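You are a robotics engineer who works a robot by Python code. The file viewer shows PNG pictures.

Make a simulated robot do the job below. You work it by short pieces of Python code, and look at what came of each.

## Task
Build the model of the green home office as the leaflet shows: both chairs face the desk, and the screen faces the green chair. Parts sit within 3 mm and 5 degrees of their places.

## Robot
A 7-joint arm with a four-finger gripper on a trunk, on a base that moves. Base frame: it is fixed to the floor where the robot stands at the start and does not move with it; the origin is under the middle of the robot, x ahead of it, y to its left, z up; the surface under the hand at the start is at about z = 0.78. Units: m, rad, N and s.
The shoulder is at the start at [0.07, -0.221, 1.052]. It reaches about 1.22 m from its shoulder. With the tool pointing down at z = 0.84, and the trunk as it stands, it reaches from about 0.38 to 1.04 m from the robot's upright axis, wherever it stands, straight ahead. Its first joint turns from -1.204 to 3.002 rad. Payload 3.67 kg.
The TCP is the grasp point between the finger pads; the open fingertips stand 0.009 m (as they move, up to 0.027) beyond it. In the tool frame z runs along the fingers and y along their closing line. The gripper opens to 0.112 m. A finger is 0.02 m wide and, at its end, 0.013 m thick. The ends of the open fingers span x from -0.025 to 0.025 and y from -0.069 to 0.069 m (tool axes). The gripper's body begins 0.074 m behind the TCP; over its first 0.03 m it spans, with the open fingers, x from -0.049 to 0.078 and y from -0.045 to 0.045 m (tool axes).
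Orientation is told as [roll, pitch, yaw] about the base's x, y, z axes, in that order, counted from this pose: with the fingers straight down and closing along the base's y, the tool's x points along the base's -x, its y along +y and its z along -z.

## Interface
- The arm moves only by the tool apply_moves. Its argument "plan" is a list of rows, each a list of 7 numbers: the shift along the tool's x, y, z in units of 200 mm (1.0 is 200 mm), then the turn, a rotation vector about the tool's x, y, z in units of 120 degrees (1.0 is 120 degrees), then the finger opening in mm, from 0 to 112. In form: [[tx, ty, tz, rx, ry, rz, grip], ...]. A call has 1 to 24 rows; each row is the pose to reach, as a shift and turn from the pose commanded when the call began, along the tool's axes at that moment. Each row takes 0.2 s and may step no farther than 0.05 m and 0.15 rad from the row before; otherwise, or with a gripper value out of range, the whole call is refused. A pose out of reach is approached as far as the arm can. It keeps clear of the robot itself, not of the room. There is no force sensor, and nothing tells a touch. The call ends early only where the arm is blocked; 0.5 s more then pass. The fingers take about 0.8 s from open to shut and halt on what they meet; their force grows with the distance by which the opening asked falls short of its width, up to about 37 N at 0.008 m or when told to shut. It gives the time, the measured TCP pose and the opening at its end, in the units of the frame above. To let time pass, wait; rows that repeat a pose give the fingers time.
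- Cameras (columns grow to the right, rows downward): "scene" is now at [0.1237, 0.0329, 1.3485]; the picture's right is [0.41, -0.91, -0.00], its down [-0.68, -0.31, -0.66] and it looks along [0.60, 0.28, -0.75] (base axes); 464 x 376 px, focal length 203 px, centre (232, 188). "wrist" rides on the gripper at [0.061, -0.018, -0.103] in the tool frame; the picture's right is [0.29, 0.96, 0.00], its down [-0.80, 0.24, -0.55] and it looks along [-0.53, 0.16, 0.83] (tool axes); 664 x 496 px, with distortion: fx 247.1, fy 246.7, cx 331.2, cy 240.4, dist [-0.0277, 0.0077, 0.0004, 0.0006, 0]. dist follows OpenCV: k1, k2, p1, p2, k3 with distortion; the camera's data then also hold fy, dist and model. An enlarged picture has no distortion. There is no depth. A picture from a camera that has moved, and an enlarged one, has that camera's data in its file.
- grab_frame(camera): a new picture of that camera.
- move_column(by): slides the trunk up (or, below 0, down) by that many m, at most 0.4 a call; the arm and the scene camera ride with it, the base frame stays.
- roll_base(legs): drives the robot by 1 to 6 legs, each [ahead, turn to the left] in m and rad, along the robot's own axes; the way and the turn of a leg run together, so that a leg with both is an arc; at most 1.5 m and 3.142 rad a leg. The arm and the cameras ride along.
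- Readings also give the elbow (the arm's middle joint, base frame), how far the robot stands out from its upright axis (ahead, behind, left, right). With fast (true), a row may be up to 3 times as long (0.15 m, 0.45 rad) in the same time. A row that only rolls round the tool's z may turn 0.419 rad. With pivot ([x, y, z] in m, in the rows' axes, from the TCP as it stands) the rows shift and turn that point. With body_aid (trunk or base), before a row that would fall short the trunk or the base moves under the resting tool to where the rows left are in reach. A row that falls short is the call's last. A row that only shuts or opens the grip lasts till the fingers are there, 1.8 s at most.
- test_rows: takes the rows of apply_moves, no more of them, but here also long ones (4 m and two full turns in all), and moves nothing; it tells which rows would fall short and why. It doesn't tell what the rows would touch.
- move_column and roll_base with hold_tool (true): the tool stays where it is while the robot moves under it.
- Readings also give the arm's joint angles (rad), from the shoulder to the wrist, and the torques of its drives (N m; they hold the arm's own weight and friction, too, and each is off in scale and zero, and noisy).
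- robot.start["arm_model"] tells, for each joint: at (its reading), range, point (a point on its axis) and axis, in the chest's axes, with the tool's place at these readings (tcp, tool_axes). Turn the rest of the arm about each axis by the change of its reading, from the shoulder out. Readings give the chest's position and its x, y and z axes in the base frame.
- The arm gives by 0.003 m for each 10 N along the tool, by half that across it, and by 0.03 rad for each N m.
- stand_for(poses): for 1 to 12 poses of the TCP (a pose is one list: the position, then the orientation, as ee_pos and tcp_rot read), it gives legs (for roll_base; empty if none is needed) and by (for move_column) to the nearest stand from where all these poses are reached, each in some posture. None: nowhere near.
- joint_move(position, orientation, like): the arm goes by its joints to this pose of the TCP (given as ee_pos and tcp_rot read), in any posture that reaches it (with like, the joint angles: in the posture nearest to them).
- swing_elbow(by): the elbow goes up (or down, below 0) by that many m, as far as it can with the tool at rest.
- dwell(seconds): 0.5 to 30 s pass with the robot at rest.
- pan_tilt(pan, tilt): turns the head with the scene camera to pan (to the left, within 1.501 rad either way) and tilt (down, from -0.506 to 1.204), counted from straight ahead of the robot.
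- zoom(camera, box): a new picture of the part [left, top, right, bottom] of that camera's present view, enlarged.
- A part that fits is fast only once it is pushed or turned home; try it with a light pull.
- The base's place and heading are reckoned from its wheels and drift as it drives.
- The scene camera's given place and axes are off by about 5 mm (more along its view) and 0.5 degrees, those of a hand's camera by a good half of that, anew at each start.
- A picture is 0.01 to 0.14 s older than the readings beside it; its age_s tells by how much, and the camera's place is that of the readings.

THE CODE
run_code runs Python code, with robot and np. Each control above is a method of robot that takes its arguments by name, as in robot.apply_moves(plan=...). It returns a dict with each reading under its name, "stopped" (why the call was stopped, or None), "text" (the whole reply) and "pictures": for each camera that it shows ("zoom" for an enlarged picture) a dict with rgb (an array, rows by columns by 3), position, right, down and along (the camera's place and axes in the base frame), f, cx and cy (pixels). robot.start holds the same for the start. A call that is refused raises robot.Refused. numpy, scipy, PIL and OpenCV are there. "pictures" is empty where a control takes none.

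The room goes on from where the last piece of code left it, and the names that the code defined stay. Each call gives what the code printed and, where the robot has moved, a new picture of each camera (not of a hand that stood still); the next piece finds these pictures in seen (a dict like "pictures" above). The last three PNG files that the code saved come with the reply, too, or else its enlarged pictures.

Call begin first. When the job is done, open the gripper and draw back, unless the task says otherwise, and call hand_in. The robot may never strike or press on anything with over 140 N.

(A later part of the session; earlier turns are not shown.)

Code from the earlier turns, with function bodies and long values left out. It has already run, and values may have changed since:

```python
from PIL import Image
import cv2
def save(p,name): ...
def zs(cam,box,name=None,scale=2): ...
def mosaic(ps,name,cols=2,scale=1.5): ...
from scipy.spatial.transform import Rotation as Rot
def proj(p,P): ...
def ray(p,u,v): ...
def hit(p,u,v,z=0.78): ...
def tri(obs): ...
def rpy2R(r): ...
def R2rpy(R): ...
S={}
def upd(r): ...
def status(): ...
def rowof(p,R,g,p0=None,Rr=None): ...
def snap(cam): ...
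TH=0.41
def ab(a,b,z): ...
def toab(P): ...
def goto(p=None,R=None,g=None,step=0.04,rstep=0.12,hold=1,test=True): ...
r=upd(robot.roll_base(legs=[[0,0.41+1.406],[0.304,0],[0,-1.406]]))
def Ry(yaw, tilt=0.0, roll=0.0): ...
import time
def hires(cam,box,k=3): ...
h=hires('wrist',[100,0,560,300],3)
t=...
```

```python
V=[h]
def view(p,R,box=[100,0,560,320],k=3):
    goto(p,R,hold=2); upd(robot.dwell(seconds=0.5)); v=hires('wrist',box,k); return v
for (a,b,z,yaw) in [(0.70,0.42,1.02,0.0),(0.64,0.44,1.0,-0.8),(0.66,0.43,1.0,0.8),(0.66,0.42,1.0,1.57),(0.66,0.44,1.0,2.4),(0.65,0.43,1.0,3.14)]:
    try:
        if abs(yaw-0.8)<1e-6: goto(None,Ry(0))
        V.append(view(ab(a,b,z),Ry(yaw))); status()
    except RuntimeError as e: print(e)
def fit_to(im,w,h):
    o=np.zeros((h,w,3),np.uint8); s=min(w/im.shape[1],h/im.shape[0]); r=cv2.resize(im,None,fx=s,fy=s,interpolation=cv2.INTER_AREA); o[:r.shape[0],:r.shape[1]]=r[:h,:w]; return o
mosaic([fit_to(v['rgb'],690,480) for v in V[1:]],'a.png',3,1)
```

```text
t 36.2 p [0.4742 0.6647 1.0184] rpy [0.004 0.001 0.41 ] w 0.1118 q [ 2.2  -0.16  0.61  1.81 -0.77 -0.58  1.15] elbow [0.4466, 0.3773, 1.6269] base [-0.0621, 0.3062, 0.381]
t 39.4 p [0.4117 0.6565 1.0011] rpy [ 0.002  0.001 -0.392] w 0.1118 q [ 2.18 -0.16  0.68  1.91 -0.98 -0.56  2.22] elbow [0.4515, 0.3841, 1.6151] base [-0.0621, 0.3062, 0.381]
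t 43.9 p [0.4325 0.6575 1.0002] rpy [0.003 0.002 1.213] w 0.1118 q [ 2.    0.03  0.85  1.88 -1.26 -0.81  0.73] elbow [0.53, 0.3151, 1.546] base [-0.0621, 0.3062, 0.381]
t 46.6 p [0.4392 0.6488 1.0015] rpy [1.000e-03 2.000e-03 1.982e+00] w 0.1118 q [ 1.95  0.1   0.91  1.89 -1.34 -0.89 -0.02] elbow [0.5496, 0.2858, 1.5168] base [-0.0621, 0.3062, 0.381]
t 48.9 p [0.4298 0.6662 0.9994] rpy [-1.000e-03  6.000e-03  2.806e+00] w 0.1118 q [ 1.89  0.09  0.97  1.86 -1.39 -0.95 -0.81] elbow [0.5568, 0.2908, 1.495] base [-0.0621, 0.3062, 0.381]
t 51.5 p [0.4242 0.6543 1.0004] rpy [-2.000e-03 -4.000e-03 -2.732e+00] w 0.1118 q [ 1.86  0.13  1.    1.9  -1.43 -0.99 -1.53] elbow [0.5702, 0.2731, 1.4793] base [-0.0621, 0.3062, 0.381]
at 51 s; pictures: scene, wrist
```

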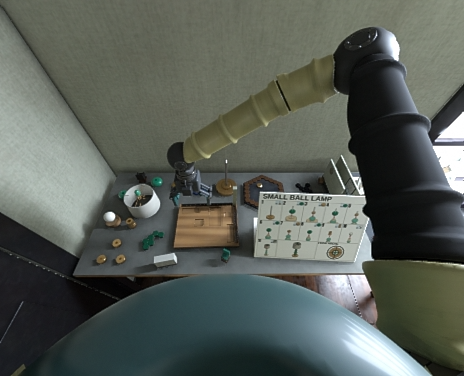

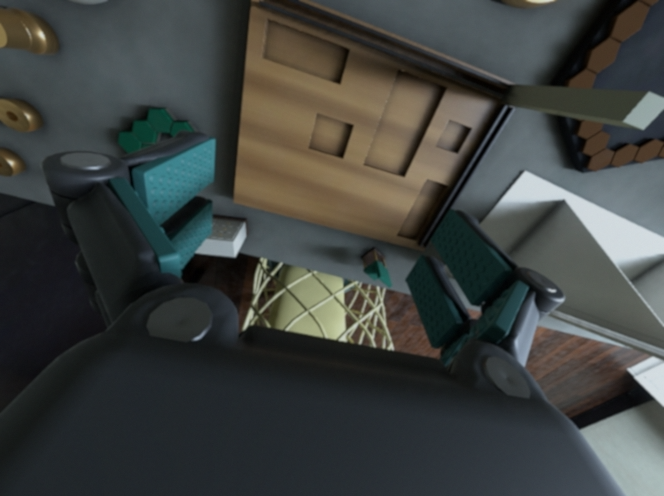

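```python
def gam(im,g=0.7): return (255*(im/255.)**g).astype(np.uint8)
Image.fromarray(gam(V[6]['rgb'])).save('a.png'); Image.fromarray(gam(V[4]['rgb'])).save('b.png'); Image.fromarray(gam(V[1]['rgb'])).save('c.png')
for v in V:
    Rc=np.stack([v['right'],v['down'],v['along']],1)
    print((v['tR'].T@(v['position']-v['tp'])).round(4), Rot.from_matrix(v['tR'].T@Rc).as_rotvec().round(4))
```

```text
[ 0.0622 -0.0179 -0.1032] [-0.5067 -0.3748  1.2403]
[ 0.0606 -0.0181 -0.1035] [-0.5053 -0.3725  1.2414]
[ 0.0613 -0.018  -0.1014] [-0.5033 -0.3747  1.2403]
[ 0.0618 -0.0181 -0.1046] [-0.5046 -0.3756  1.2408]
[ 0.0617 -0.0183 -0.1043] [-0.5037 -0.3777  1.2412]
[ 0.06   -0.0174 -0.1017] [-0.5046 -0.3748  1.2382]
[ 0.0601 -0.0183 -0.1024] [-0.5038 -0.3737  1.2392]
at 51 s; pictures: a.png, b.png, c.png
```

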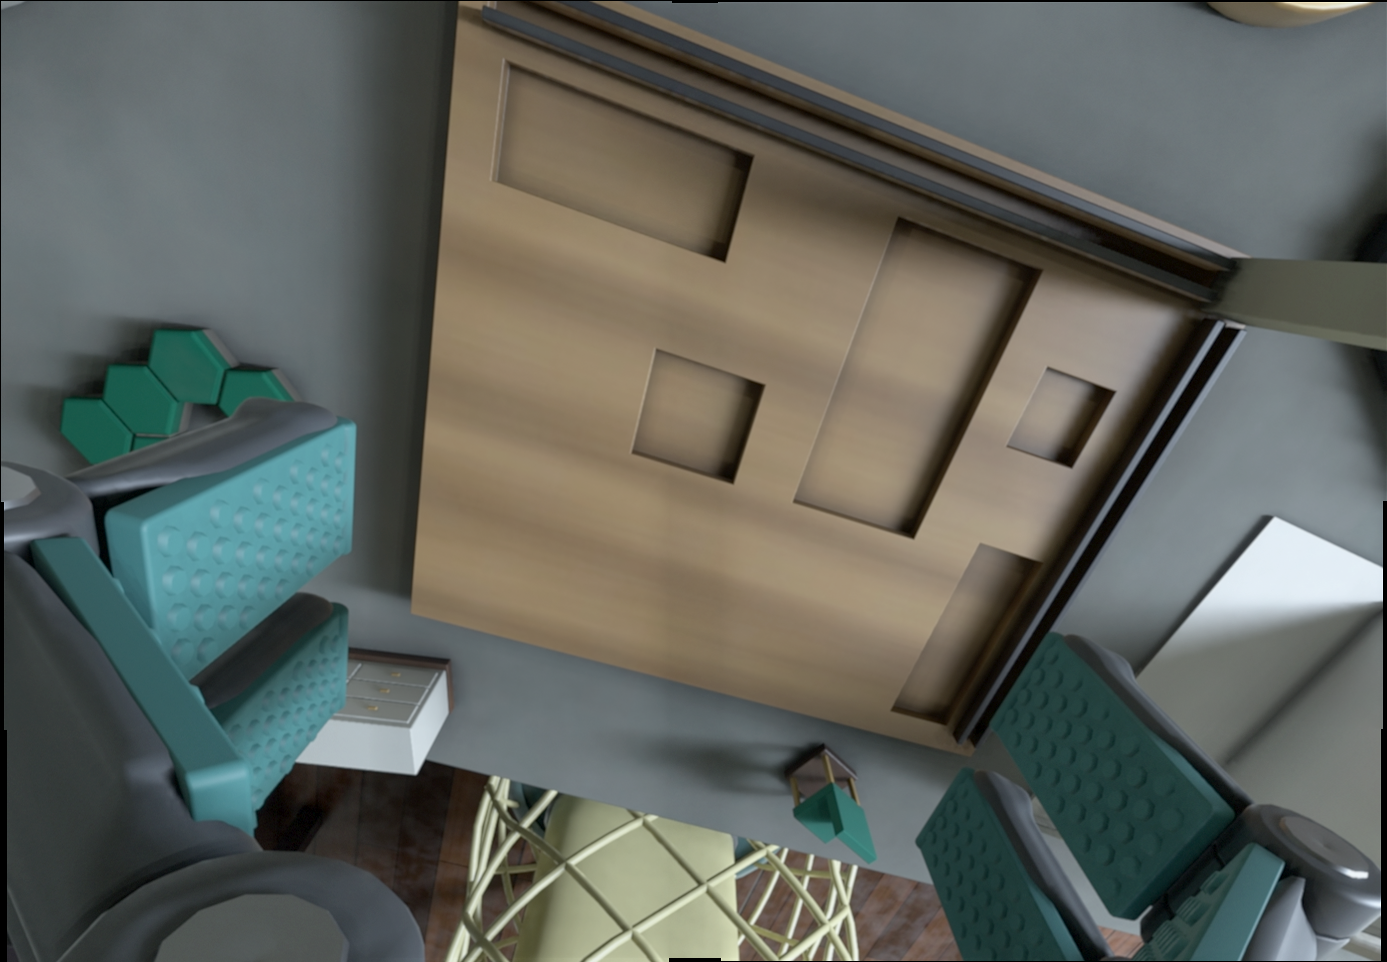

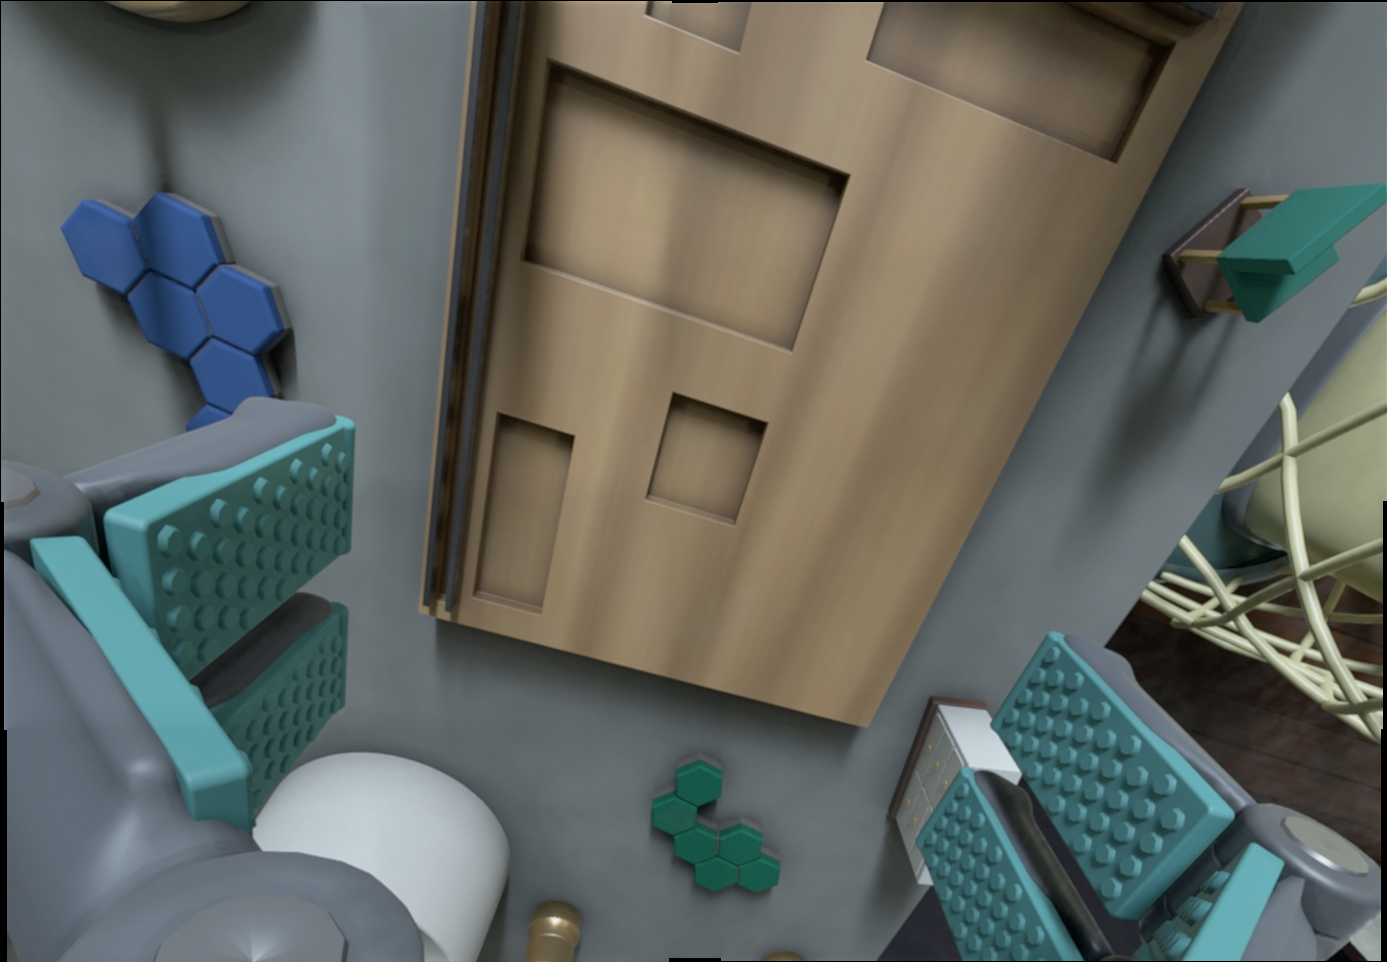

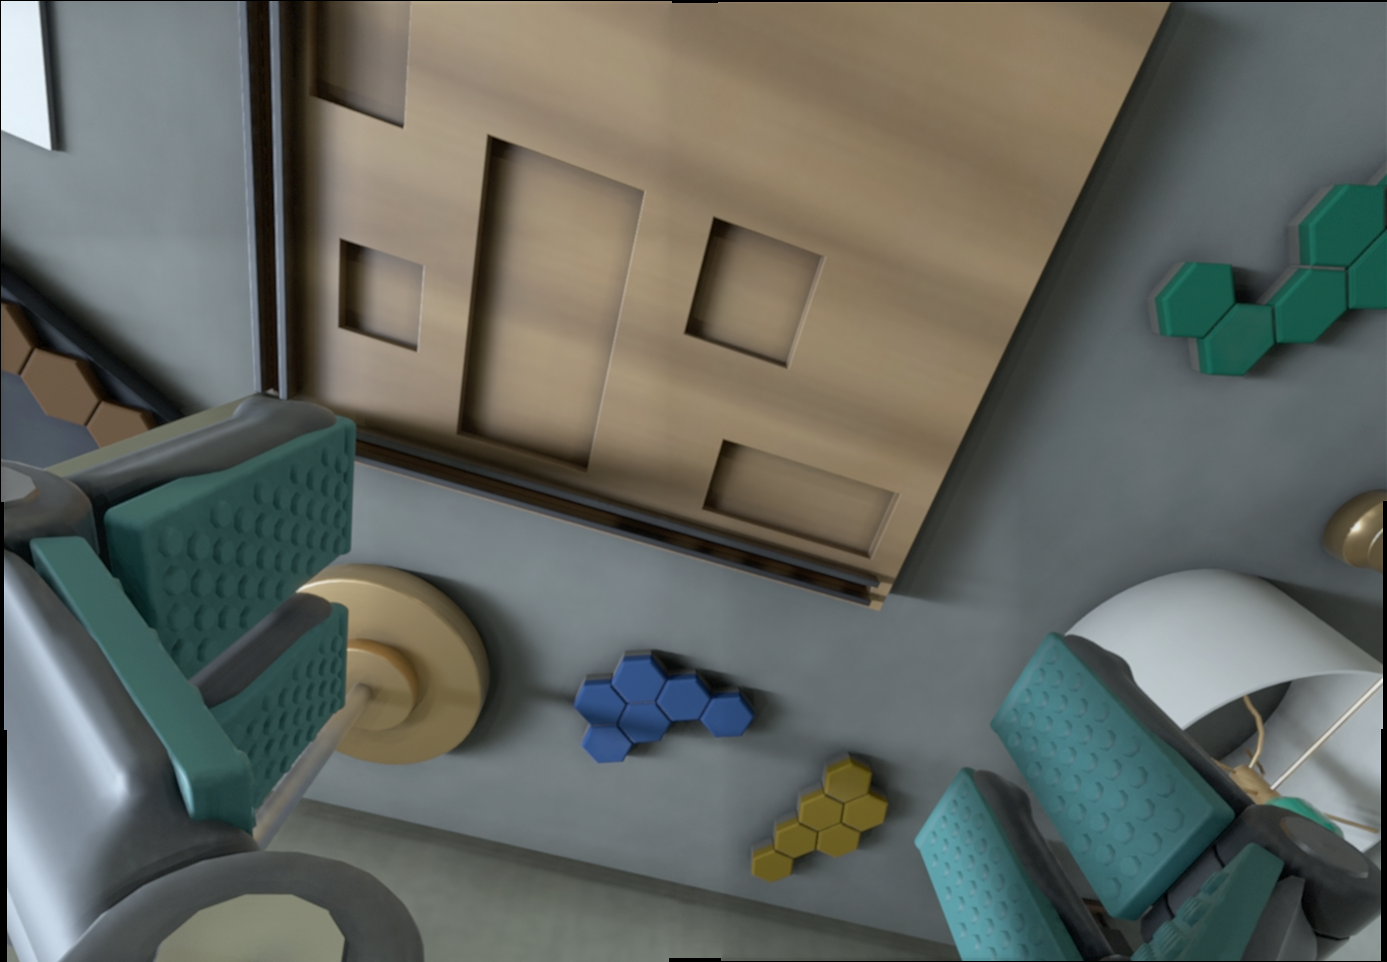

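```python
from scipy.optimize import least_squares
# corner naming: n/f = near/far (a small/large), l/r = left/right (b large/small)
OB={6:dict(dr_fl=(505,61),dr_fr=(753,155),dr_nr=(725,263),dr_nl=(492,181),de_fl=(898,216),de_fr=(1042,270),de_nr=(914,539),de_nl=(793,501),bc_fl=(655,348),bc_fr=(765,384),bc_nr=(733,484),bc_nl=(631,453),gc_fl=(1047,367),gc_fr=(1116,391),gc_nr=(1072,468),gc_nl=(1007,446),ca_fl=(981,543),ca_nl=(891,709),pl_nl=(411,613)),
1:dict(de_nr=(488,134),de_nl=(644,191),de_fl=(587,471),de_fr=(458,432),bc_nr=(713,217),bc_nl=(824,256),bc_fl=(788,368),bc_fr=(684,333),gc_nr=(340,238),gc_nl=(424,265),gc_fl=(417,351),gc_fr=(338,327),dr_nr=(723,439),dr_nl=(899,493),dr_fl=(872,558),dr_fr=(702,508),ca_fr=(311,96),ca_fl=(404,128)),
4:dict(de_fr=(549,58),de_nr=(850,175),de_nl=(792,352),de_fl=(522,261),bc_fr=(673,392),bc_nr=(769,423),bc_nl=(735,525),bc_fl=(645,497),dr_fr=(498,412),dr_nr=(575,435),dr_nl=(542,613),dr_fl=(472,595),ca_fl=(866,60),ca_nl=(1116,162),ca_nr=(1176,45),pl_nl=(867,727)),
0:dict(bc_nr=(546,475),bc_nl=(650,506),bc_fl=(627,590),bc_fr=(530,562),dr_nr=(575,644),dr_nl=(739,686),dr_fl=(721,737),dr_fr=(562,697),pl_nl=(931,315),ca_nr=(153,85),ca_nl=(257,121),ca_fr=(183,383),de_nl=(483,456),de_fl=(455,666),de_nr=(339,413))}
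names=sorted({n for o in OB.values() for n in o})
P0={}
for n in names:
    X,e=tri([(V[i],*o[n]) for i,o in OB.items() if n in o]); P0[n]=X; print(n,(toab(X)*1000).round(1),e*1000)
```

```text
bc_fl [672.9 452.5 791.3] [3.6 3.8 3.1 3.3]
bc_fr [672.7 408.  791.5] [3.4 3.6 3.  3.5]
bc_nl [632.3 452.3 792.2] [3.3 3.7 2.7 3. ]
bc_nr [632.5 407.9 792.7] [3.5 3.4 2.6 3.4]
ca_fl [637.7 291.8 778.4] [1.  2.2 3. ]
ca_fr [636.6 268.8 804.2] [0.2 0.2]
ca_nl [548.4 295.  791.4] [3.4 0.6 3.2]
ca_nr [549.4 263.8 796.4] [1.5 1.5]
de_fl [737.6 381.4 789.3] [2.9 3.4 3.2 3.2]
de_fr [739.9 321.9 777.1] [1.  2.7 3.6]
de_nl [632.7 381.2 791.7] [3.2 3.7 2.5 3.2]
de_nr [632.7 324.2 792.2] [3.2 3.6 2.7 3.2]
dr_fl [738.5 519.6 791.2] [3.6 3.9 3.5 3.4]
dr_fr [738.6 435.6 791.2] [3.6 3.7 3.  3.5]
dr_nl [706.2 518.7 792.1] [4.  3.5 2.9 3.7]
dr_nr [706.8 435.4 792.2] [3.4 3.5 3.1 3.2]
gc_fl [710.3 299.3 771.7] [0.3 0.3]
gc_fr [710.7 266.5 771.4] [0.4 0.4]
gc_nl [677.7 299.4 772. ] [0.1 0.1]
gc_nr [677.8 266.7 772. ] [0.4 0.4]
pl_nl [533.8 534.5 791.7] [2.8 1.4 2.9]
at 51 s; pictures: none, as the robot has not moved
```

```python
import pickle
def camR(v): return np.stack([v['right'],v['down'],v['along']],1)
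def ortho(M):
    U,_,Vt=np.linalg.svd(M); return U@Vt
NOM_t=np.mean([v['tR'].T@(v['position']-v['tp']) for v in V],0); NOM_R=ortho(np.mean([v['tR'].T@camR(v) for v in V],0))
print(NOM_t,NOM_R)
def corr(v,he,src='cam'):
    if src=='cam': Rc=ortho(camR(v)); pc=v['position']
    else: Rc=v['tR']@NOM_R; pc=v['tp']+v['tR']@NOM_t
    R2=Rc@Rot.from_rotvec(he[3:6]).as_matrix(); o=dict(v); o.update(position=pc+Rc@he[:3],right=R2[:,0],down=R2[:,1],along=R2[:,2])
    if len(he)>6: o['f']=v['f']*(1+he[6])
    return o
for src in ('cam','tcp'):
    def res(x):
        he=x[:6]; z=x[6]; out=[]
        for i,o in OB.items():
            c=corr(V[i],he,src)
            for n,uv in o.items():
                j=names.index(n); out+=list(proj(c,[x[7+2*j],x[8+2*j],z])[0]-uv)
        return np.r_[out,he[:3]/0.003*0.7,he[3:]/0.005*0.7]
    x0=np.r_[np.zeros(6),0.795,np.ravel([P0[n][:2] for n in names])]
    s=least_squares(res,x0,x_scale=0.001); print(src,np.sqrt(np.mean(s.fun**2)),s.x[:7].round(4))
    if src=='cam': X1=s.x
for j,n in enumerate(names): print(n,(toab([X1[7+2*j],X1[8+2*j],X1[6]])*1000).round(1))
```

```text
[ 0.06110303 -0.01802323 -0.103017  ] [[ 2.87503544e-01 -7.97227054e-01 -5.30820813e-01]
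 [ 9.57779481e-01  2.39065740e-01  1.59706095e-01]
 [-4.20949333e-04 -5.54325352e-01  8.32299962e-01]]
cam 1.1068340096464977 [ 0.0042  0.0045 -0.005  -0.0103 -0.0027 -0.0093  0.8126]
tcp 0.5730535376565671 [ 3.000e-03  1.000e-03  5.000e-04 -1.190e-02 -8.000e-04 -5.900e-03
  8.091e-01]
bc_fl [671.4 452.5 812.6]
bc_fr [671.7 409.9 812.6]
bc_nl [632.6 452.2 812.6]
bc_nr [633.2 409.6 812.6]
ca_fl [640.8 301.8 812.6]
ca_fr [641.  272.5 812.6]
ca_nl [552.6 300.9 812.6]
ca_nr [552.6 270.9 812.6]
de_fl [733.5 385.  812.6]
de_fr [734.2 330.1 812.6]
de_nl [633.5 384.  812.6]
de_nr [634.  329.3 812.6]
dr_fl [733.6 516.9 812.6]
dr_fr [734.4 436.7 812.6]
dr_nl [702.9 516.3 812.6]
dr_nr [704.1 436.3 812.6]
gc_fl [707.8 312.2 812.6]
gc_fr [708.2 282.7 812.6]
gc_nl [678.5 312.  812.6]
gc_nr [678.7 282.5 812.6]
pl_nl [536.2 530.  812.6]
at 51 s; pictures: none, as the robot has not moved
```

```python
C=ab(0.67,0.40,0.80)
def aim(C,R,d): return C-R[:,2]*d
for yaw,tilt,roll,d in [(3.14,0.45,0,0.22),(3.14,-0.4,0,0.21),(1.57,-0.4,0,0.22),(1.57,0,0.45,0.23),(1.57,0,-0.4,0.22),(0.3,-0.45,0,0.21),(0.3,0.35,0,0.24),(0.0,0,0.4,0.23)]:
    R=Ry(yaw,tilt,roll); p=aim(C,R,d); q=toab(p); 
    if q[1]<0.38: p=ab(q[0],0.38,max(q[2],1.03))
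    if p[2]<1.0: p[2]=1.0
    try:
        V.append(view(p,R)); print(toab(p).round(3),end=' '); status()
    except RuntimeError as e: print(e)
mosaic([fit_to(gam(v['rgb']),480,340) for v in V[7:]],'a.png',4,1)
```

```text
[0.574 0.4   1.   ] t 53.7 p [0.3686 0.5959 1.0002] rpy [ 0.003  0.453 -2.731] w 0.1118 q [ 1.97  0.02  0.89  2.25 -2.09 -1.09 -0.79] elbow [0.5323, 0.3214, 1.5321] base [-0.0621, 0.3062, 0.381]
[0.752 0.4   1.   ] t 56.6 p [0.5279 0.6636 0.9977] rpy [-0.004 -0.403 -2.736] w 0.1118 q [ 1.72  0.17  1.06  1.47 -0.97 -1.28 -2.09] elbow [0.5823, 0.2624, 1.4098] base [-0.0621, 0.3062, 0.381]
[0.67 0.38 1.03] t 60.8 p [0.4641 0.6177 1.0311] rpy [ 0.004 -0.399  1.979] w 0.1118 q [ 2.12  0.19  0.67  2.01 -1.   -0.31 -0.4 ] elbow [0.5341, 0.2205, 1.597] base [-0.0621, 0.3062, 0.381]
[0.57  0.4   1.007] t 63.8 p [0.3637 0.5925 1.0072] rpy [-0.457 -0.002  1.984] w 0.1118 q [ 2.15 -0.13  0.78  2.26 -2.08 -0.88  0.93] elbow [0.4636, 0.3761, 1.609] base [-0.0621, 0.3062, 0.383]
[0.756 0.4   1.003] t 66.7 p [0.5316 0.6695 0.9999] rpy [0.403 0.    1.978] w 0.1118 q [ 1.79  0.11  0.94  1.45 -0.84 -1.22 -0.6 ] elbow [0.5704, 0.29, 1.4462] base [-0.0621, 0.3062, 0.381]
[0.583 0.38  1.03 ] t 70.8 p [0.3847 0.5788 1.0319] rpy [-0.001 -0.446  0.71 ] w 0.1118 q [ 2.1   0.09  0.82  2.31 -2.17 -0.87  2.11] elbow [0.5212, 0.2782, 1.591] base [-0.0621, 0.3062, 0.381]
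[0.749 0.424 1.025] t 74.0 p [0.517  0.6908 1.0268] rpy [0.    0.347 0.713] w 0.1118 q [ 1.85  0.04  0.94  1.45 -0.88 -1.26  0.76] elbow [0.5561, 0.3214, 1.473] base [-0.0621, 0.3062, 0.381]
[0.67  0.49  1.012] t 76.2 p [0.4205 0.7138 1.0103] rpy [-0.403 -0.002  0.406] w 0.1118 q [ 2.02 -0.27  0.82  1.61 -1.04 -1.17  1.46] elbow [0.4449, 0.4417, 1.543] base [-0.0621, 0.3062, 0.383]
at 76 s; pictures: scene, wrist, a.png
```

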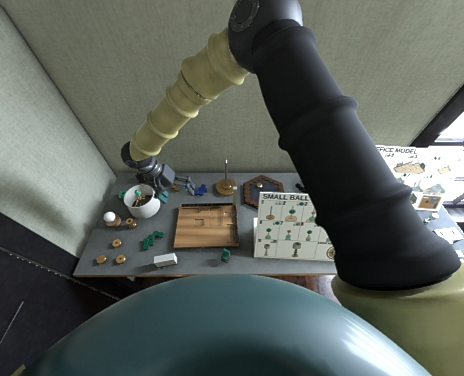

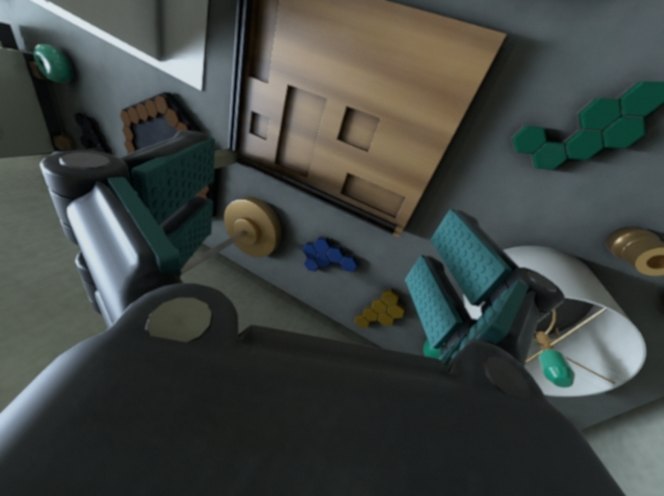

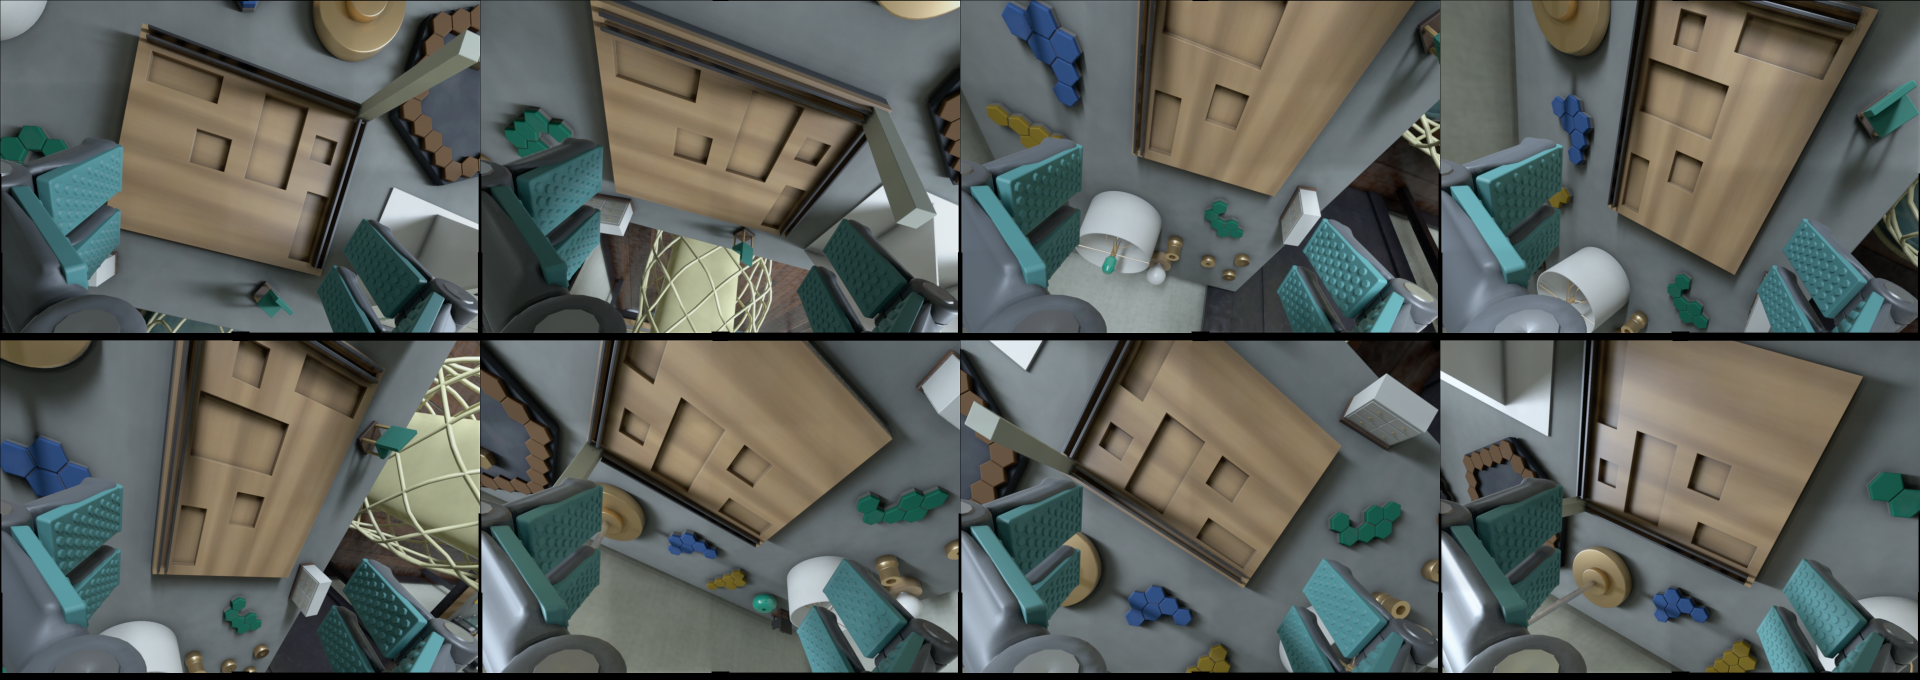

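```python
from scipy.ndimage import map_coordinates,gaussian_filter,gaussian_filter1d
from scipy.signal import find_peaks
# plate model in table (a,b) mm: a0,a1,b0,b1
PK=dict(dr=[703.5,734,436.5,516.6],de=[633.7,733.8,329.7,384.5],bc=[632.9,671.5,409.7,452.3],gc=[678.6,708,282.6,312.1],ca=[552.6,641,271.7,301.3],pl=[537,755,252,531])
ZP=0.8091
def abv(a,b,z): a=np.asarray(a,float);b=np.asarray(b,float); return np.stack([a*np.cos(TH)-b*np.sin(TH),a*np.sin(TH)+b*np.cos(TH),z+0*a],-1)
def rect_edges(r):
    a0,a1,b0,b1=r  # with outward normal
    return [((a0,b0),(a0,b1),(-1,0)),((a1,b0),(a1,b1),(1,0)),((a0,b0),(a1,b0),(0,-1)),((a0,b1),(a1,b1),(0,1))]
v=V[6]
def npoly(pts): return (np.array(pts,float)-[v['cx'],v['cy']])/v['f']
FING=[npoly([(-400,450),(70,460),(240,390),(362,410),(362,720),(265,820),(430,880),(440,1500),(-400,1500)]),npoly([(1050,622),(1130,645),(1250,790),(1390,850),(1900,900),(1900,1500),(960,1500),(905,840),(960,760),(985,715)])]
def free(c,uv,masks=None):
    H,W=c['rgb'].shape[:2]; ok=(uv[:,0]>14)&(uv[:,0]<W-14)&(uv[:,1]>14)&(uv[:,1]<H-14)
    if c.get('cam')=='wrist':
        n=(uv-[c['cx'],c['cy']])/c['f']
        for P in (FING if masks is None else masks):
            ok&=np.array([cv2.pointPolygonTest((P*1000).astype(np.float32),(float(x*1000),float(y*1000)),False)<0 for x,y in n])
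    return ok
def gray(v):
    if 'gr' not in v: v['gr']=np.log(gaussian_filter(v['rgb'].astype(np.float32),(0.7,0.7,0))+12)
    return v['gr']
def profile(v,uv,n,r):
    s=np.arange(-r,r+0.01,0.25); pts=uv[:,None,:]+s[None,:,None]*n-0.5; G=gray(v)
    pr=np.stack([map_coordinates(G[...,k],[pts[...,1],pts[...,0]],order=1,mode='nearest') for k in range(3)],-1)
    g=np.linalg.norm(gaussian_filter1d(pr.mean(0),2,axis=0,order=1),axis=-1)*4
    return s,g
def edge_obs(v,c,A,B,N,r=4,chunks=3,outer=True,masks=None,thr=0.012,frac=0.45):
    # A,B 3D ends, N 3D outward direction. returns list of (t, image point, normal)
    out=[]
    for k in range(chunks):
        t=0.08+0.84*(k+np.linspace(0,1,14))/chunks
        P=A+t[:,None]*(B-A); uv,z=proj(c,P)
        if z.min()<0.02 or not free(c,uv,masks).all(): continue
        d=uv[-1]-uv[0]; d/=np.linalg.norm(d); n=np.array([-d[1],d[0]])
        Pm=P.mean(0); um=proj(c,Pm)[0]
        if n@(proj(c,Pm+N*0.001)[0]-um)<0: n=-n
        s,g=profile(v,uv,n,r); pk,_=find_peaks(g,height=max(thr,frac*g.max()))
        if not len(pk): continue
        i=pk[-1] if outer else pk[np.argmax(g[pk])]
        off=s[i]+0.25*0.5*(g[i-1]-g[i+1])/(g[i-1]-2*g[i]+g[i+1])
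        out.append((t.mean(),um+off*n,n))
    return out
def plate_edges(PK,z):
    E=[]
    for k,r in PK.items():
        for j,(p,q,n) in enumerate(rect_edges(r)):
            if k=='pl' and j in (1,2): continue
            E.append((k,j,abv(p[0]/1e3,p[1]/1e3,z),abv(q[0]/1e3,q[1]/1e3,z),abv(n[0],n[1],0.)))
    return E
def moved(c,d):
    R2=camR(c)@Rot.from_rotvec(d[3:6]).as_matrix(); o=dict(c); o.update(position=c['position']+camR(c)@d[:3],right=R2[:,0],down=R2[:,1],along=R2[:,2]); return o
def coarse(v,c,E,r=30):
    G=gray(v); gm=np.sqrt(sum(cv2.Sobel(G[...,k],cv2.CV_32F,1,0)**2+cv2.Sobel(G[...,k],cv2.CV_32F,0,1)**2 for k in range(3))); gm=gaussian_filter(np.minimum(gm,1.0),1.0)
    uv=np.concatenate([proj(c,A+np.linspace(0,1,15)[:,None]*(B-A))[0] for k,j,A,B,N in E]); uv=uv[free(c,uv)]
    best=max(((map_coordinates(gm,[uv[:,1]+dy,uv[:,0]+dx],order=1).sum(),dx,dy) for dx in range(-r,r+1) for dy in range(-r,r+1)))
    return moved(c,np.r_[0,0,0,best[2]/c['f'],-best[1]/c['f'],0])
def pnp(v,c,E,rs=(6,4,3),masks=None,prior=1.0):
    for r in rs:
        O=[(k,j,A+t*(B-A),t,u,n) for k,j,A,B,N in E for t,u,n in edge_obs(v,c,A,B,N,r,masks=masks,outer=(k!='pl'))]
        P=np.array([o[2] for o in O]);U=np.array([o[4] for o in O]);Nn=np.array([o[5] for o in O])
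        f=lambda d:np.r_[((proj(moved(c,d),P)[0]-U)*Nn).sum(1),prior*d[:3]/0.01,prior*d[3:]/0.03]
        s=least_squares(f,np.zeros(6),loss='soft_l1',f_scale=0.5,x_scale=0.001); c=moved(c,s.x)
    return c,O,s.fun[:-6]
def draw(v,c,segs,g=0.7,col=(255,0,0),im=None):
    im=gam(v['rgb'],g).copy() if im is None else im
    for A,B in segs:
        uv,z=proj(c,np.array([A,B]))
        if z.min()>0.01 and np.abs(uv).max()<20000: cv2.line(im,tuple(np.round((uv[0]-0.5)*16).astype(int).tolist()),tuple(np.round((uv[1]-0.5)*16).astype(int).tolist()),col,1,cv2.LINE_AA,4)
    return im
HE=np.array([3e-3,1e-3,5e-4,-1.19e-2,-8e-4,-5.9e-3])
E=plate_edges(PK,ZP); CS=[];OS=[]
for v in V:
    c=coarse(v,corr(v,HE,'tcp'),E); c,O,e=pnp(v,c,E,rs=(7,5,4,3)); CS.append(c);OS.append(O); print(len(O),np.median(np.abs(e)).round(2),np.sqrt(np.mean(e**2)).round(2),((c['position']-corr(v,HE,'tcp')['position'])*1000).round(1))
mosaic([fit_to(draw(v,c,[(e[2],e[3]) for e in E]),480,340) for v,c in zip(V,CS)],'a.png',4,1)
```

```text
47 0.61 1.09 [ 3.  -4.6  3. ]
54 0.39 0.76 [3.4 0.4 2.6]
56 0.36 0.74 [0.8 1.5 2.8]
49 0.6 0.83 [ 0.9 -1.6  3.1]
51 0.46 0.91 [-2.5 -0.4  3.5]
66 0.55 0.96 [-0.1  0.2  2. ]
66 0.58 0.93 [-0.9  0.9  1.7]
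63 0.59 0.85 [-0.9  1.9  1.2]
66 0.44 0.89 [-1.8  0.4  4.1]
36 0.57 0.87 [-0.8  1.9  5.2]
66 0.46 0.87 [ 3.3 -0.1  2.6]
62 0.42 1.0 [ 1.7 -2.5 -0.5]
56 0.32 0.75 [ 3.1 -1.   2.5]
59 0.44 0.83 [ 1.4 -0.8  2.2]
59 0.44 0.84 [-0.1 -0.9  2.7]
at 76 s; pictures: a.png
```

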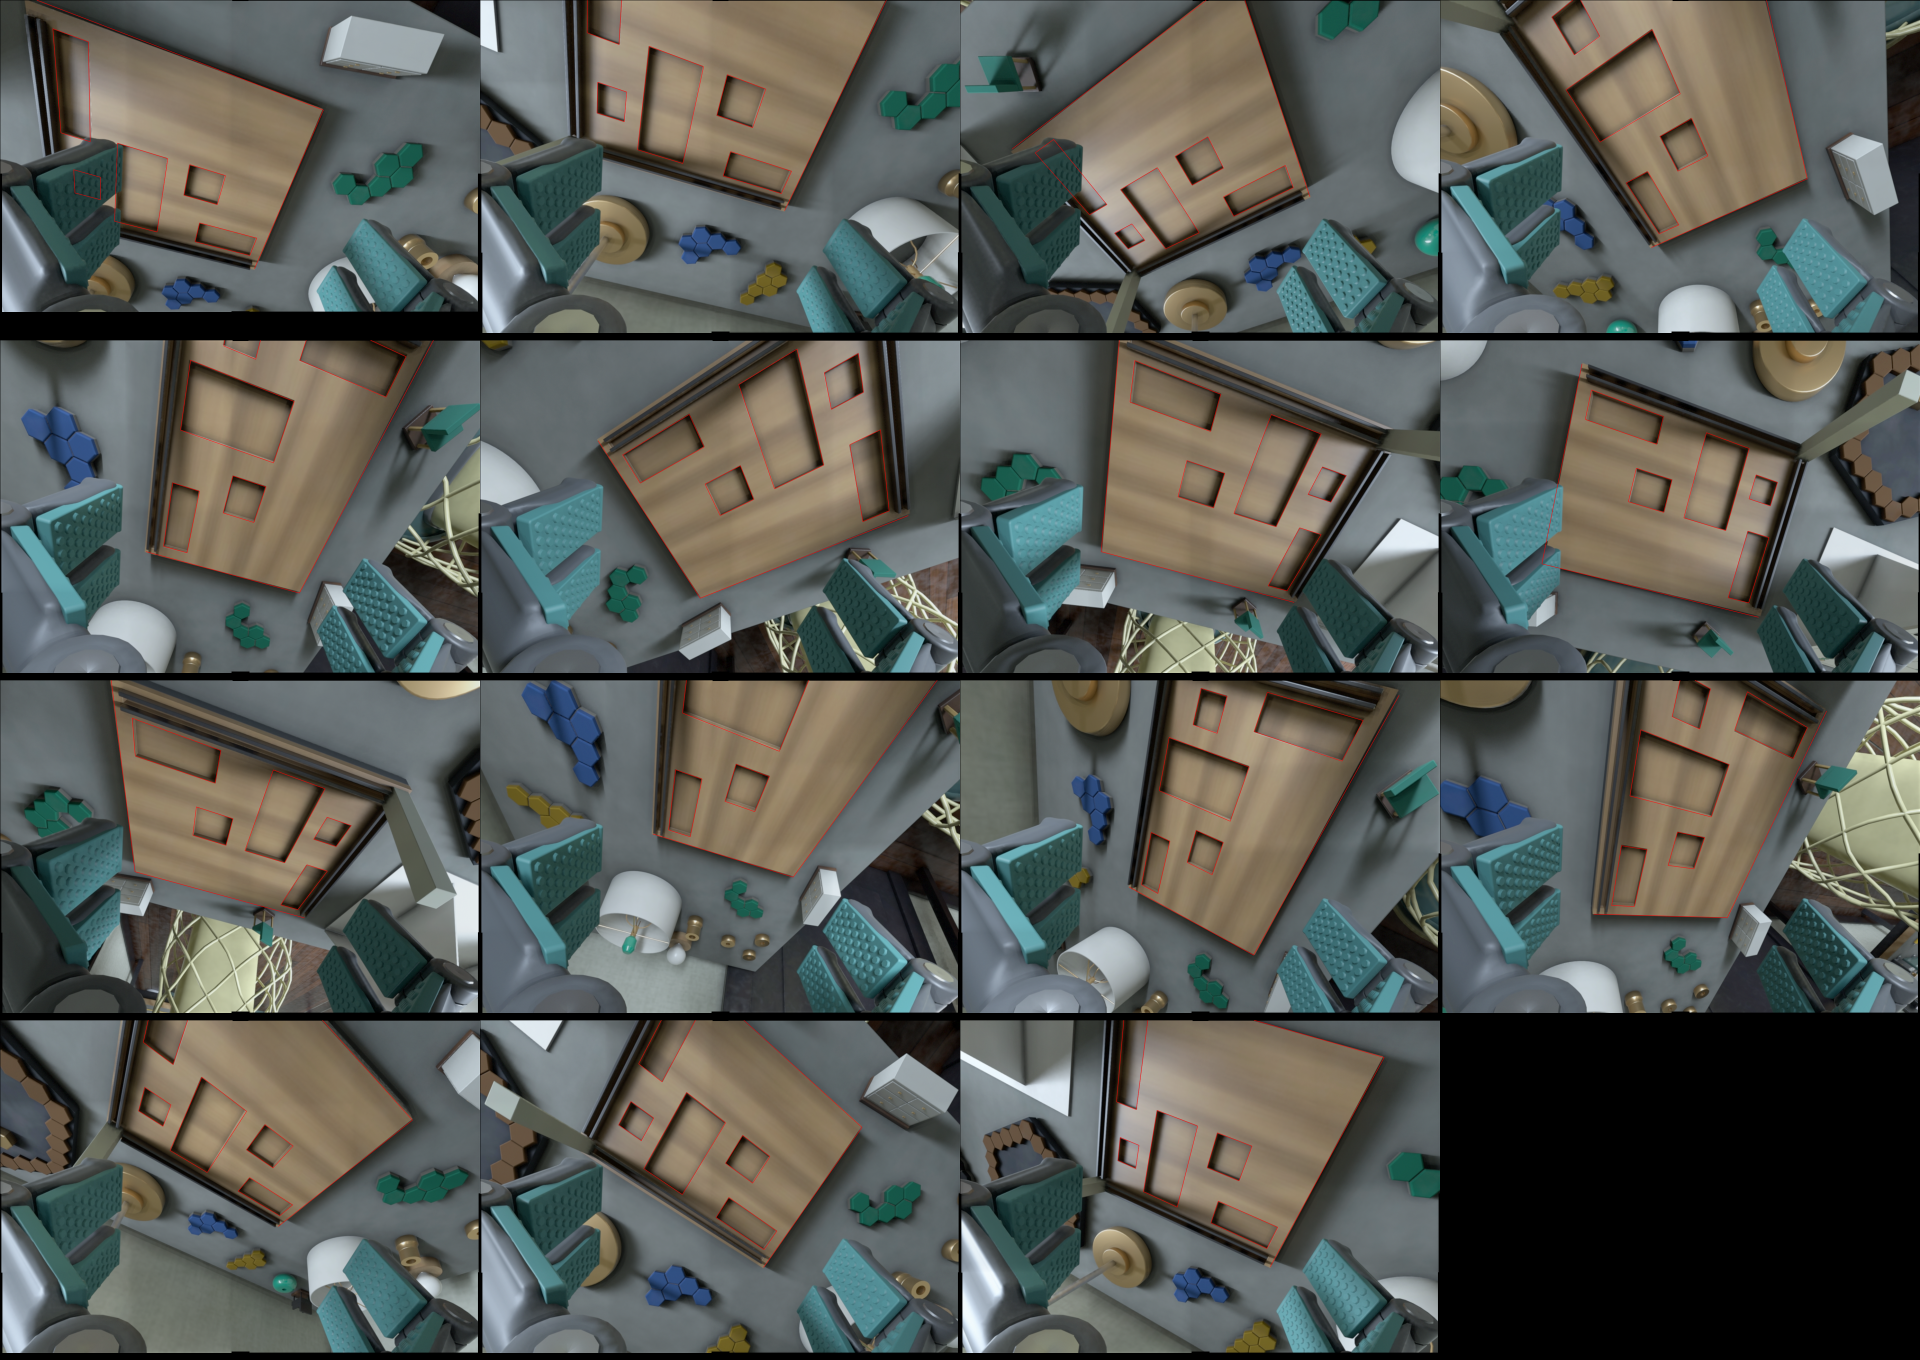

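```python
keys=list(PK)
def corr(v,he,src='tcp'):
    Ra,pa=ortho(camR(v)),v['position']; Rb=v['tR']@NOM_R; pb=v['tp']+v['tR']@NOM_t
    w={'cam':0.,'tcp':1.,'avg':0.5}.get(src,src)
    Rc=ortho((1-w)*Ra+w*Rb); pc=(1-w)*pa+w*pb
    R2=Rc@Rot.from_rotvec(he[3:6]).as_matrix(); o=dict(v); o.update(position=pc+Rc@he[:3],right=R2[:,0],down=R2[:,1],along=R2[:,2])
    if len(he)>6: o['f']=v['f']*(1+he[6]); o['cx']=v['cx']+he[7]*v['f']; o['cy']=v['cy']+he[8]*v['f']
    return o
def ba(src,intr=False):
    pre=[]
    for O in OS:
        pre.append((np.array([keys.index(o[0]) for o in O]),np.array([o[1] for o in O]),np.array([toab(o[2])[:2]*1e3 for o in O]),np.array([o[4] for o in O]),np.array([o[5] for o in O])))
    def unpack(x): return x[:9],x[9],x[10],x[11:35].reshape(6,4),x[35:].reshape(-1,6)
    pk0=np.array([PK[k] for k in keys])
    def res(x):
        he,z,yaw,pk,D=unpack(x); out=[]
        for v,(ki,j,ab_,U,Nn),d in zip(V,pre,D):
            q=ab_.copy(); val=pk[ki,j]*1e3; q[j<2,0]=val[j<2]; q[j>=2,1]=val[j>=2]
            q=q/1e3-[0.65,0.4]; q=q@np.array([[np.cos(yaw),np.sin(yaw)],[-np.sin(yaw),np.cos(yaw)]])+[0.65,0.4]
            c=moved(corr(v,he,src),d); e=((proj(c,abv(q[:,0],q[:,1],z))[0]-U)*Nn).sum(1)/0.4
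            out.append(np.sign(e)*np.sqrt(2*(np.sqrt(1+e*e)-1)))
        return np.r_[np.concatenate(out),(D[:,:3]/0.0007).ravel(),(D[:,3:]/0.002).ravel(),he[:3]/0.004,he[3:6]/0.008,he[6:]/(0.003 if intr else 1e-6),(pk.ravel()-pk0.ravel()/1e3)/0.02]
    x0=np.r_[HE[:6],0,0,0,ZP,0,pk0.ravel()/1e3,np.zeros(6*len(V))]
    s=least_squares(res,x0,x_scale=0.001,max_nfev=25); he,z,yaw,pk,D=unpack(s.x)
    cov=np.linalg.inv(s.jac.T@s.jac); 
    print(src,'cost',s.cost.round(1),'he',he.round(4),'sd',np.sqrt(np.diag(cov))[:11].round(4),'z',z.round(4),'yaw',yaw.round(4),'Dstd',D.std(0).round(4))
    return he,z,yaw,pk,D
out={s_:ba(s_) for s_ in ('cam','tcp','avg')}
o2=ba('avg',True)
for k,r in zip(keys,out['avg'][3]*1e3): print(k,r.round(1),(r[1]-r[0]).round(1),(r[3]-r[2]).round(1))
```

```text
cam cost 576.2 he [ 0.0024 -0.0002  0.0012 -0.0099  0.001  -0.0056 -0.      0.      0.    ] sd [0.0003 0.0007 0.0016 0.0007 0.0012 0.0015 0.     0.     0.     0.0007
 0.0018] z 0.8033 yaw 0.0073 Dstd [0.0005 0.0004 0.0006 0.0007 0.001  0.0011]
tcp cost 578.5 he [ 0.0021 -0.0003  0.0022 -0.0099  0.0007 -0.0058 -0.      0.      0.    ] sd [0.0003 0.0007 0.0016 0.0007 0.0012 0.0015 0.     0.     0.     0.0007
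 0.0018] z 0.8048 yaw 0.0069 Dstd [0.0004 0.0005 0.0005 0.001  0.0012 0.0011]
avg cost 571.6 he [ 0.0023 -0.0002  0.0017 -0.0099  0.0009 -0.0057 -0.      0.      0.    ] sd [0.0003 0.0007 0.0016 0.0007 0.0012 0.0015 0.     0.     0.     0.0007
 0.0018] z 0.8041 yaw 0.0071 Dstd [0.0004 0.0004 0.0004 0.0008 0.001  0.001 ]
avg cost 569.5 he [ 0.0024 -0.0002  0.0013 -0.0112  0.001  -0.0054  0.0012  0.0006  0.0017] sd [0.0003 0.0007 0.0017 0.001  0.0012 0.0015 0.0013 0.0005 0.001  0.0007
 0.0018] z 0.8041 yaw 0.0068 Dstd [0.0004 0.0004 0.0003 0.0008 0.0009 0.001 ]
dr [704.4 735.1 436.  516.4] 30.7 80.4
de [633.4 733.8 329.4 384.1] 100.4 54.7
bc [633.3 671.9 409.8 453. ] 38.6 43.2
gc [678.  707.6 281.9 311.3] 29.6 29.4
ca [551.4 639.9 270.7 301.7] 88.5 31.0
pl [537.  755.  252.  531.6] 218.0 279.6
at 76 s; pictures: none, as the robot has not moved
```

```python
HE=out['avg'][0][:6].copy(); ZP=float(out['avg'][1]); PK={k:list(r) for k,r in zip(keys,out['avg'][3]*1e3)}
cen=ab(0.65,0.4,0); TH=0.41+float(out['avg'][2]); OR=np.zeros(3)
def Rz(t): return np.array([[np.cos(t),-np.sin(t),0],[np.sin(t),np.cos(t),0],[0,0,1]])
OR=cen-Rz(TH)@[0.65,0.4,0]
def ab(a,b,z): return OR+Rz(TH)@np.array([a,b,z],float)
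def toab(P): return (np.asarray(P)-OR)@Rz(TH)
def abv(a,b,z): a=np.asarray(a,float); return OR+np.stack([a,np.asarray(b,float),z+0*a],-1)@Rz(TH).T
def plate_edges(PK=None,z=None,skip=()):
    PK=globals()['PK'] if PK is None else PK; z=ZP if z is None else z; E=[]
    for k,r in PK.items():
        if k in skip: continue
        for j,(p,q,n) in enumerate(rect_edges(r)):
            if k=='pl' and j in (1,2): continue
            E.append((k,j,ab(p[0]/1e3,p[1]/1e3,z),ab(q[0]/1e3,q[1]/1e3,z),Rz(TH)@[n[0],n[1],0.]))
    return E
def cc(v): return corr(v,HE,'avg')
E=plate_edges(); CS=[moved(cc(v),d) for v,d in zip(V,out['avg'][4])]
def crop(c,P,half,size=600,g=0.7,segs=(),grid=True,col=(255,0,0)):
    # virtual enlarged camera centred on the 3D point P; half = half width in m
    uv,z=proj(c,P); hp=half/z*c['f']; s=size/(2*hp)
    o=dict(c); o.pop('gr',None); o['f']=c['f']*s; o['cx']=(c['cx']-uv[0]+hp)*s; o['cy']=(c['cy']-uv[1]+hp)*s
    M=np.array([[s,0,o['cx']-0.5-s*(c['cx']-0.5)],[0,s,o['cy']-0.5-s*(c['cy']-0.5)]])
    o['rgb']=cv2.warpAffine(c['rgb'],M,(size,size),flags=cv2.INTER_CUBIC)
    o['im']=draw(o,o,segs,g,col)
    return o
def zoomat(P,half,cam='wrist',kmax=6):
    # one enlarged picture around 3D point P
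    s=snap(cam); uv,z=proj(s,P); W,H=(664,496) if cam=='wrist' else (464,376)
    hp=half/z*s['f']; k=min(kmax,H/(2*hp)); w,h=W/k,H/k
    x=np.clip(uv[0]-w/2,0,W-w); y=np.clip(uv[1]-h/2,0,H-h)
    return hires(cam,[x,y,x+w,y+h],k)
DV=[]
for (a,b,z,yaw,tilt) in [(0.49,0.55,0.96,0,0),(0.47,0.55,0.96,3.14,0),(0.46,0.55,0.96,1.57,0)]:
    try:
        if yaw>3: goto(None,Ry(1.57))
        goto(ab(a,b,z),Ry(yaw,tilt),hold=2); upd(robot.dwell(seconds=0.5)); status(); DV.append(cc(zoomat(ab(0.46,0.56,0.80),0.055)))
    except RuntimeError as e: print(e)
mosaic([gam(v['rgb']) for v in DV],'a.png',3,1)
```

```text
t 78.4 p [0.2291 0.6966 0.9584] rpy [0.    0.004 0.421] w 0.1118 q [ 1.96 -0.25  0.94  1.96 -1.42 -0.77  1.99] elbow [0.4579, 0.4428, 1.5202] base [-0.0621, 0.3062, 0.381]
t 85.5 p [0.2099 0.6913 0.9603] rpy [ 0.000e+00 -2.000e-03 -2.729e+00] w 0.1118 q [ 1.86 -0.21  1.01  1.99 -1.53 -0.9  -1.07] elbow [0.4838, 0.4317, 1.4784] base [-0.0621, 0.3062, 0.381]
t 89.3 p [0.2025 0.6853 0.9595] rpy [0.002 0.002 1.986] w 0.1118 q [ 1.9  -0.23  1.    2.01 -1.51 -0.86  0.52] elbow [0.4771, 0.4386, 1.4938] base [-0.0621, 0.3062, 0.381]
at 89 s; pictures: scene, wrist, a.png
```

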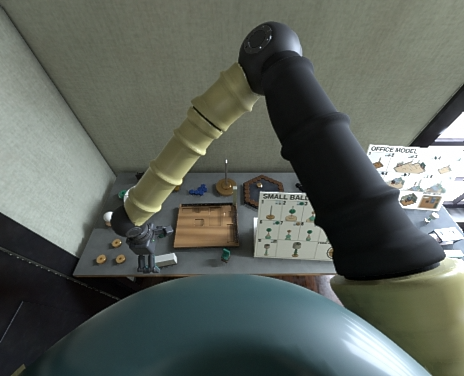

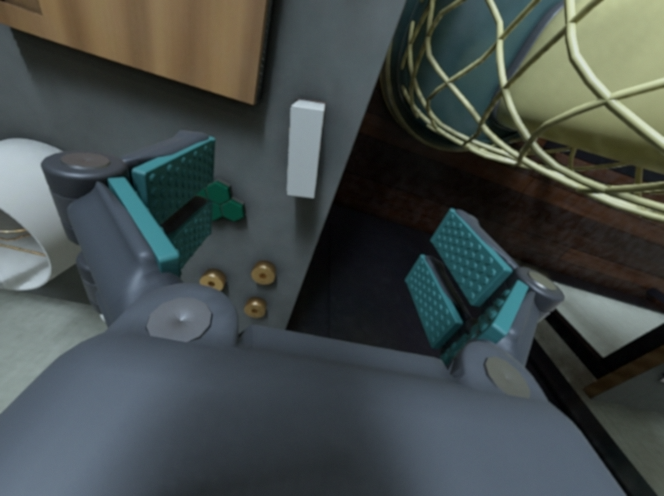

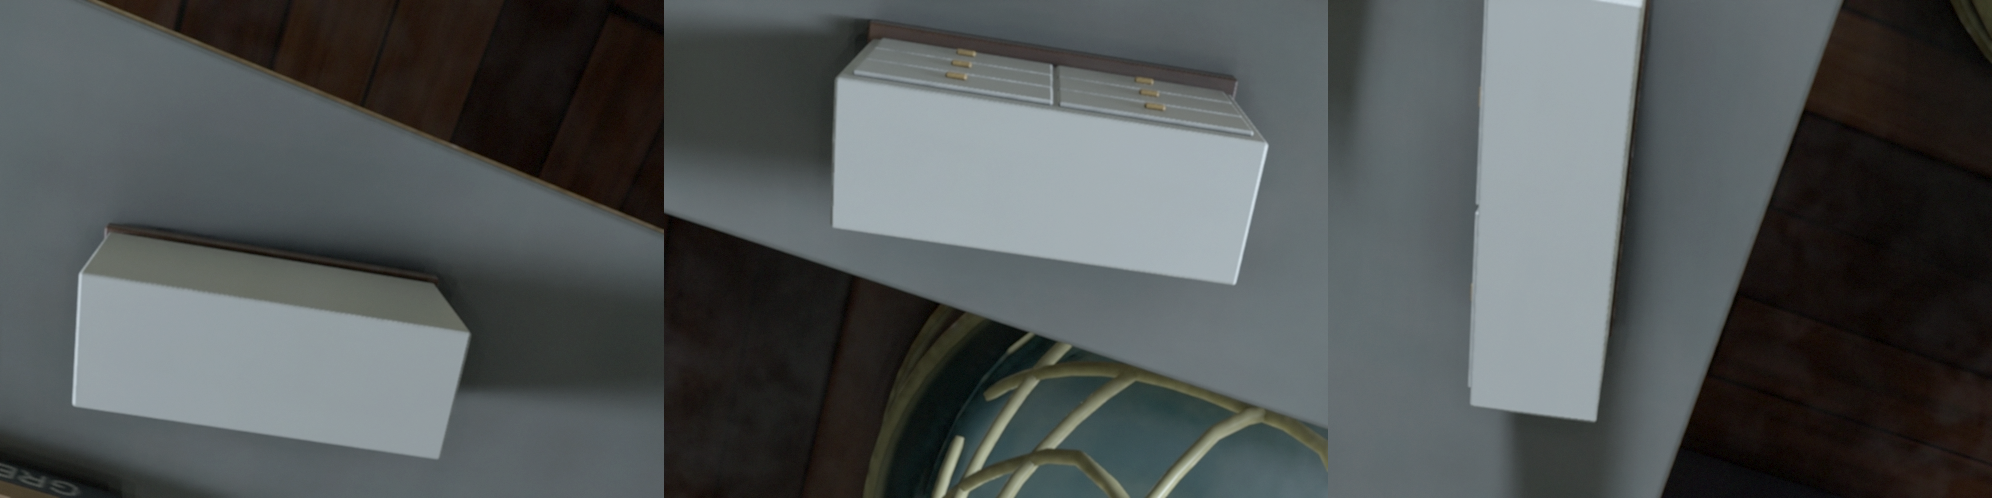

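```python
def T(obs,name=''):
    X,e=tri(obs); print(name,(toab(X)*1e3).round(1),(e*1e3).round(1)); return X
d_nr=T([(DV[0],79,273),(DV[1],572,284)],'nr'); d_nl=T([(DV[0],470,333),(DV[1],169,227),(DV[2],268,421)],'nl')
d_fl=T([(DV[0],438,459),(DV[1],172,77),(DV[2],143,405)],'fl'); d_fr=T([(DV[0],73,405),(DV[1],604,145)],'fr')
cD=(d_nr+d_nl+d_fl+d_fr)/4; cDm=cD-[0,0,0.025]
def crops(cs,P,half,name,size=640,cols=3,segs=(),g=0.7):
    o=[crop(c,P,half,size,g,segs) for c in cs]; mosaic([x['im'] for x in o],name,min(cols,len(o)),1); return o
K=crops([CS[0],CS[13],CS[3],CS[10],CS[6],CS[12]],cDm,0.06,'a.png')
```

```text
nr [475.2 512.3 837.4] [0.2 0.2]
nl [462.9 589.4 837.8] [0.1 0.5 0.4]
fl [488.5 593.6 837.5] [0.2 0.2 0.3]
fr [500.4 516.4 837.6] [0.3 0.3]
at 89 s; pictures: a.png
```

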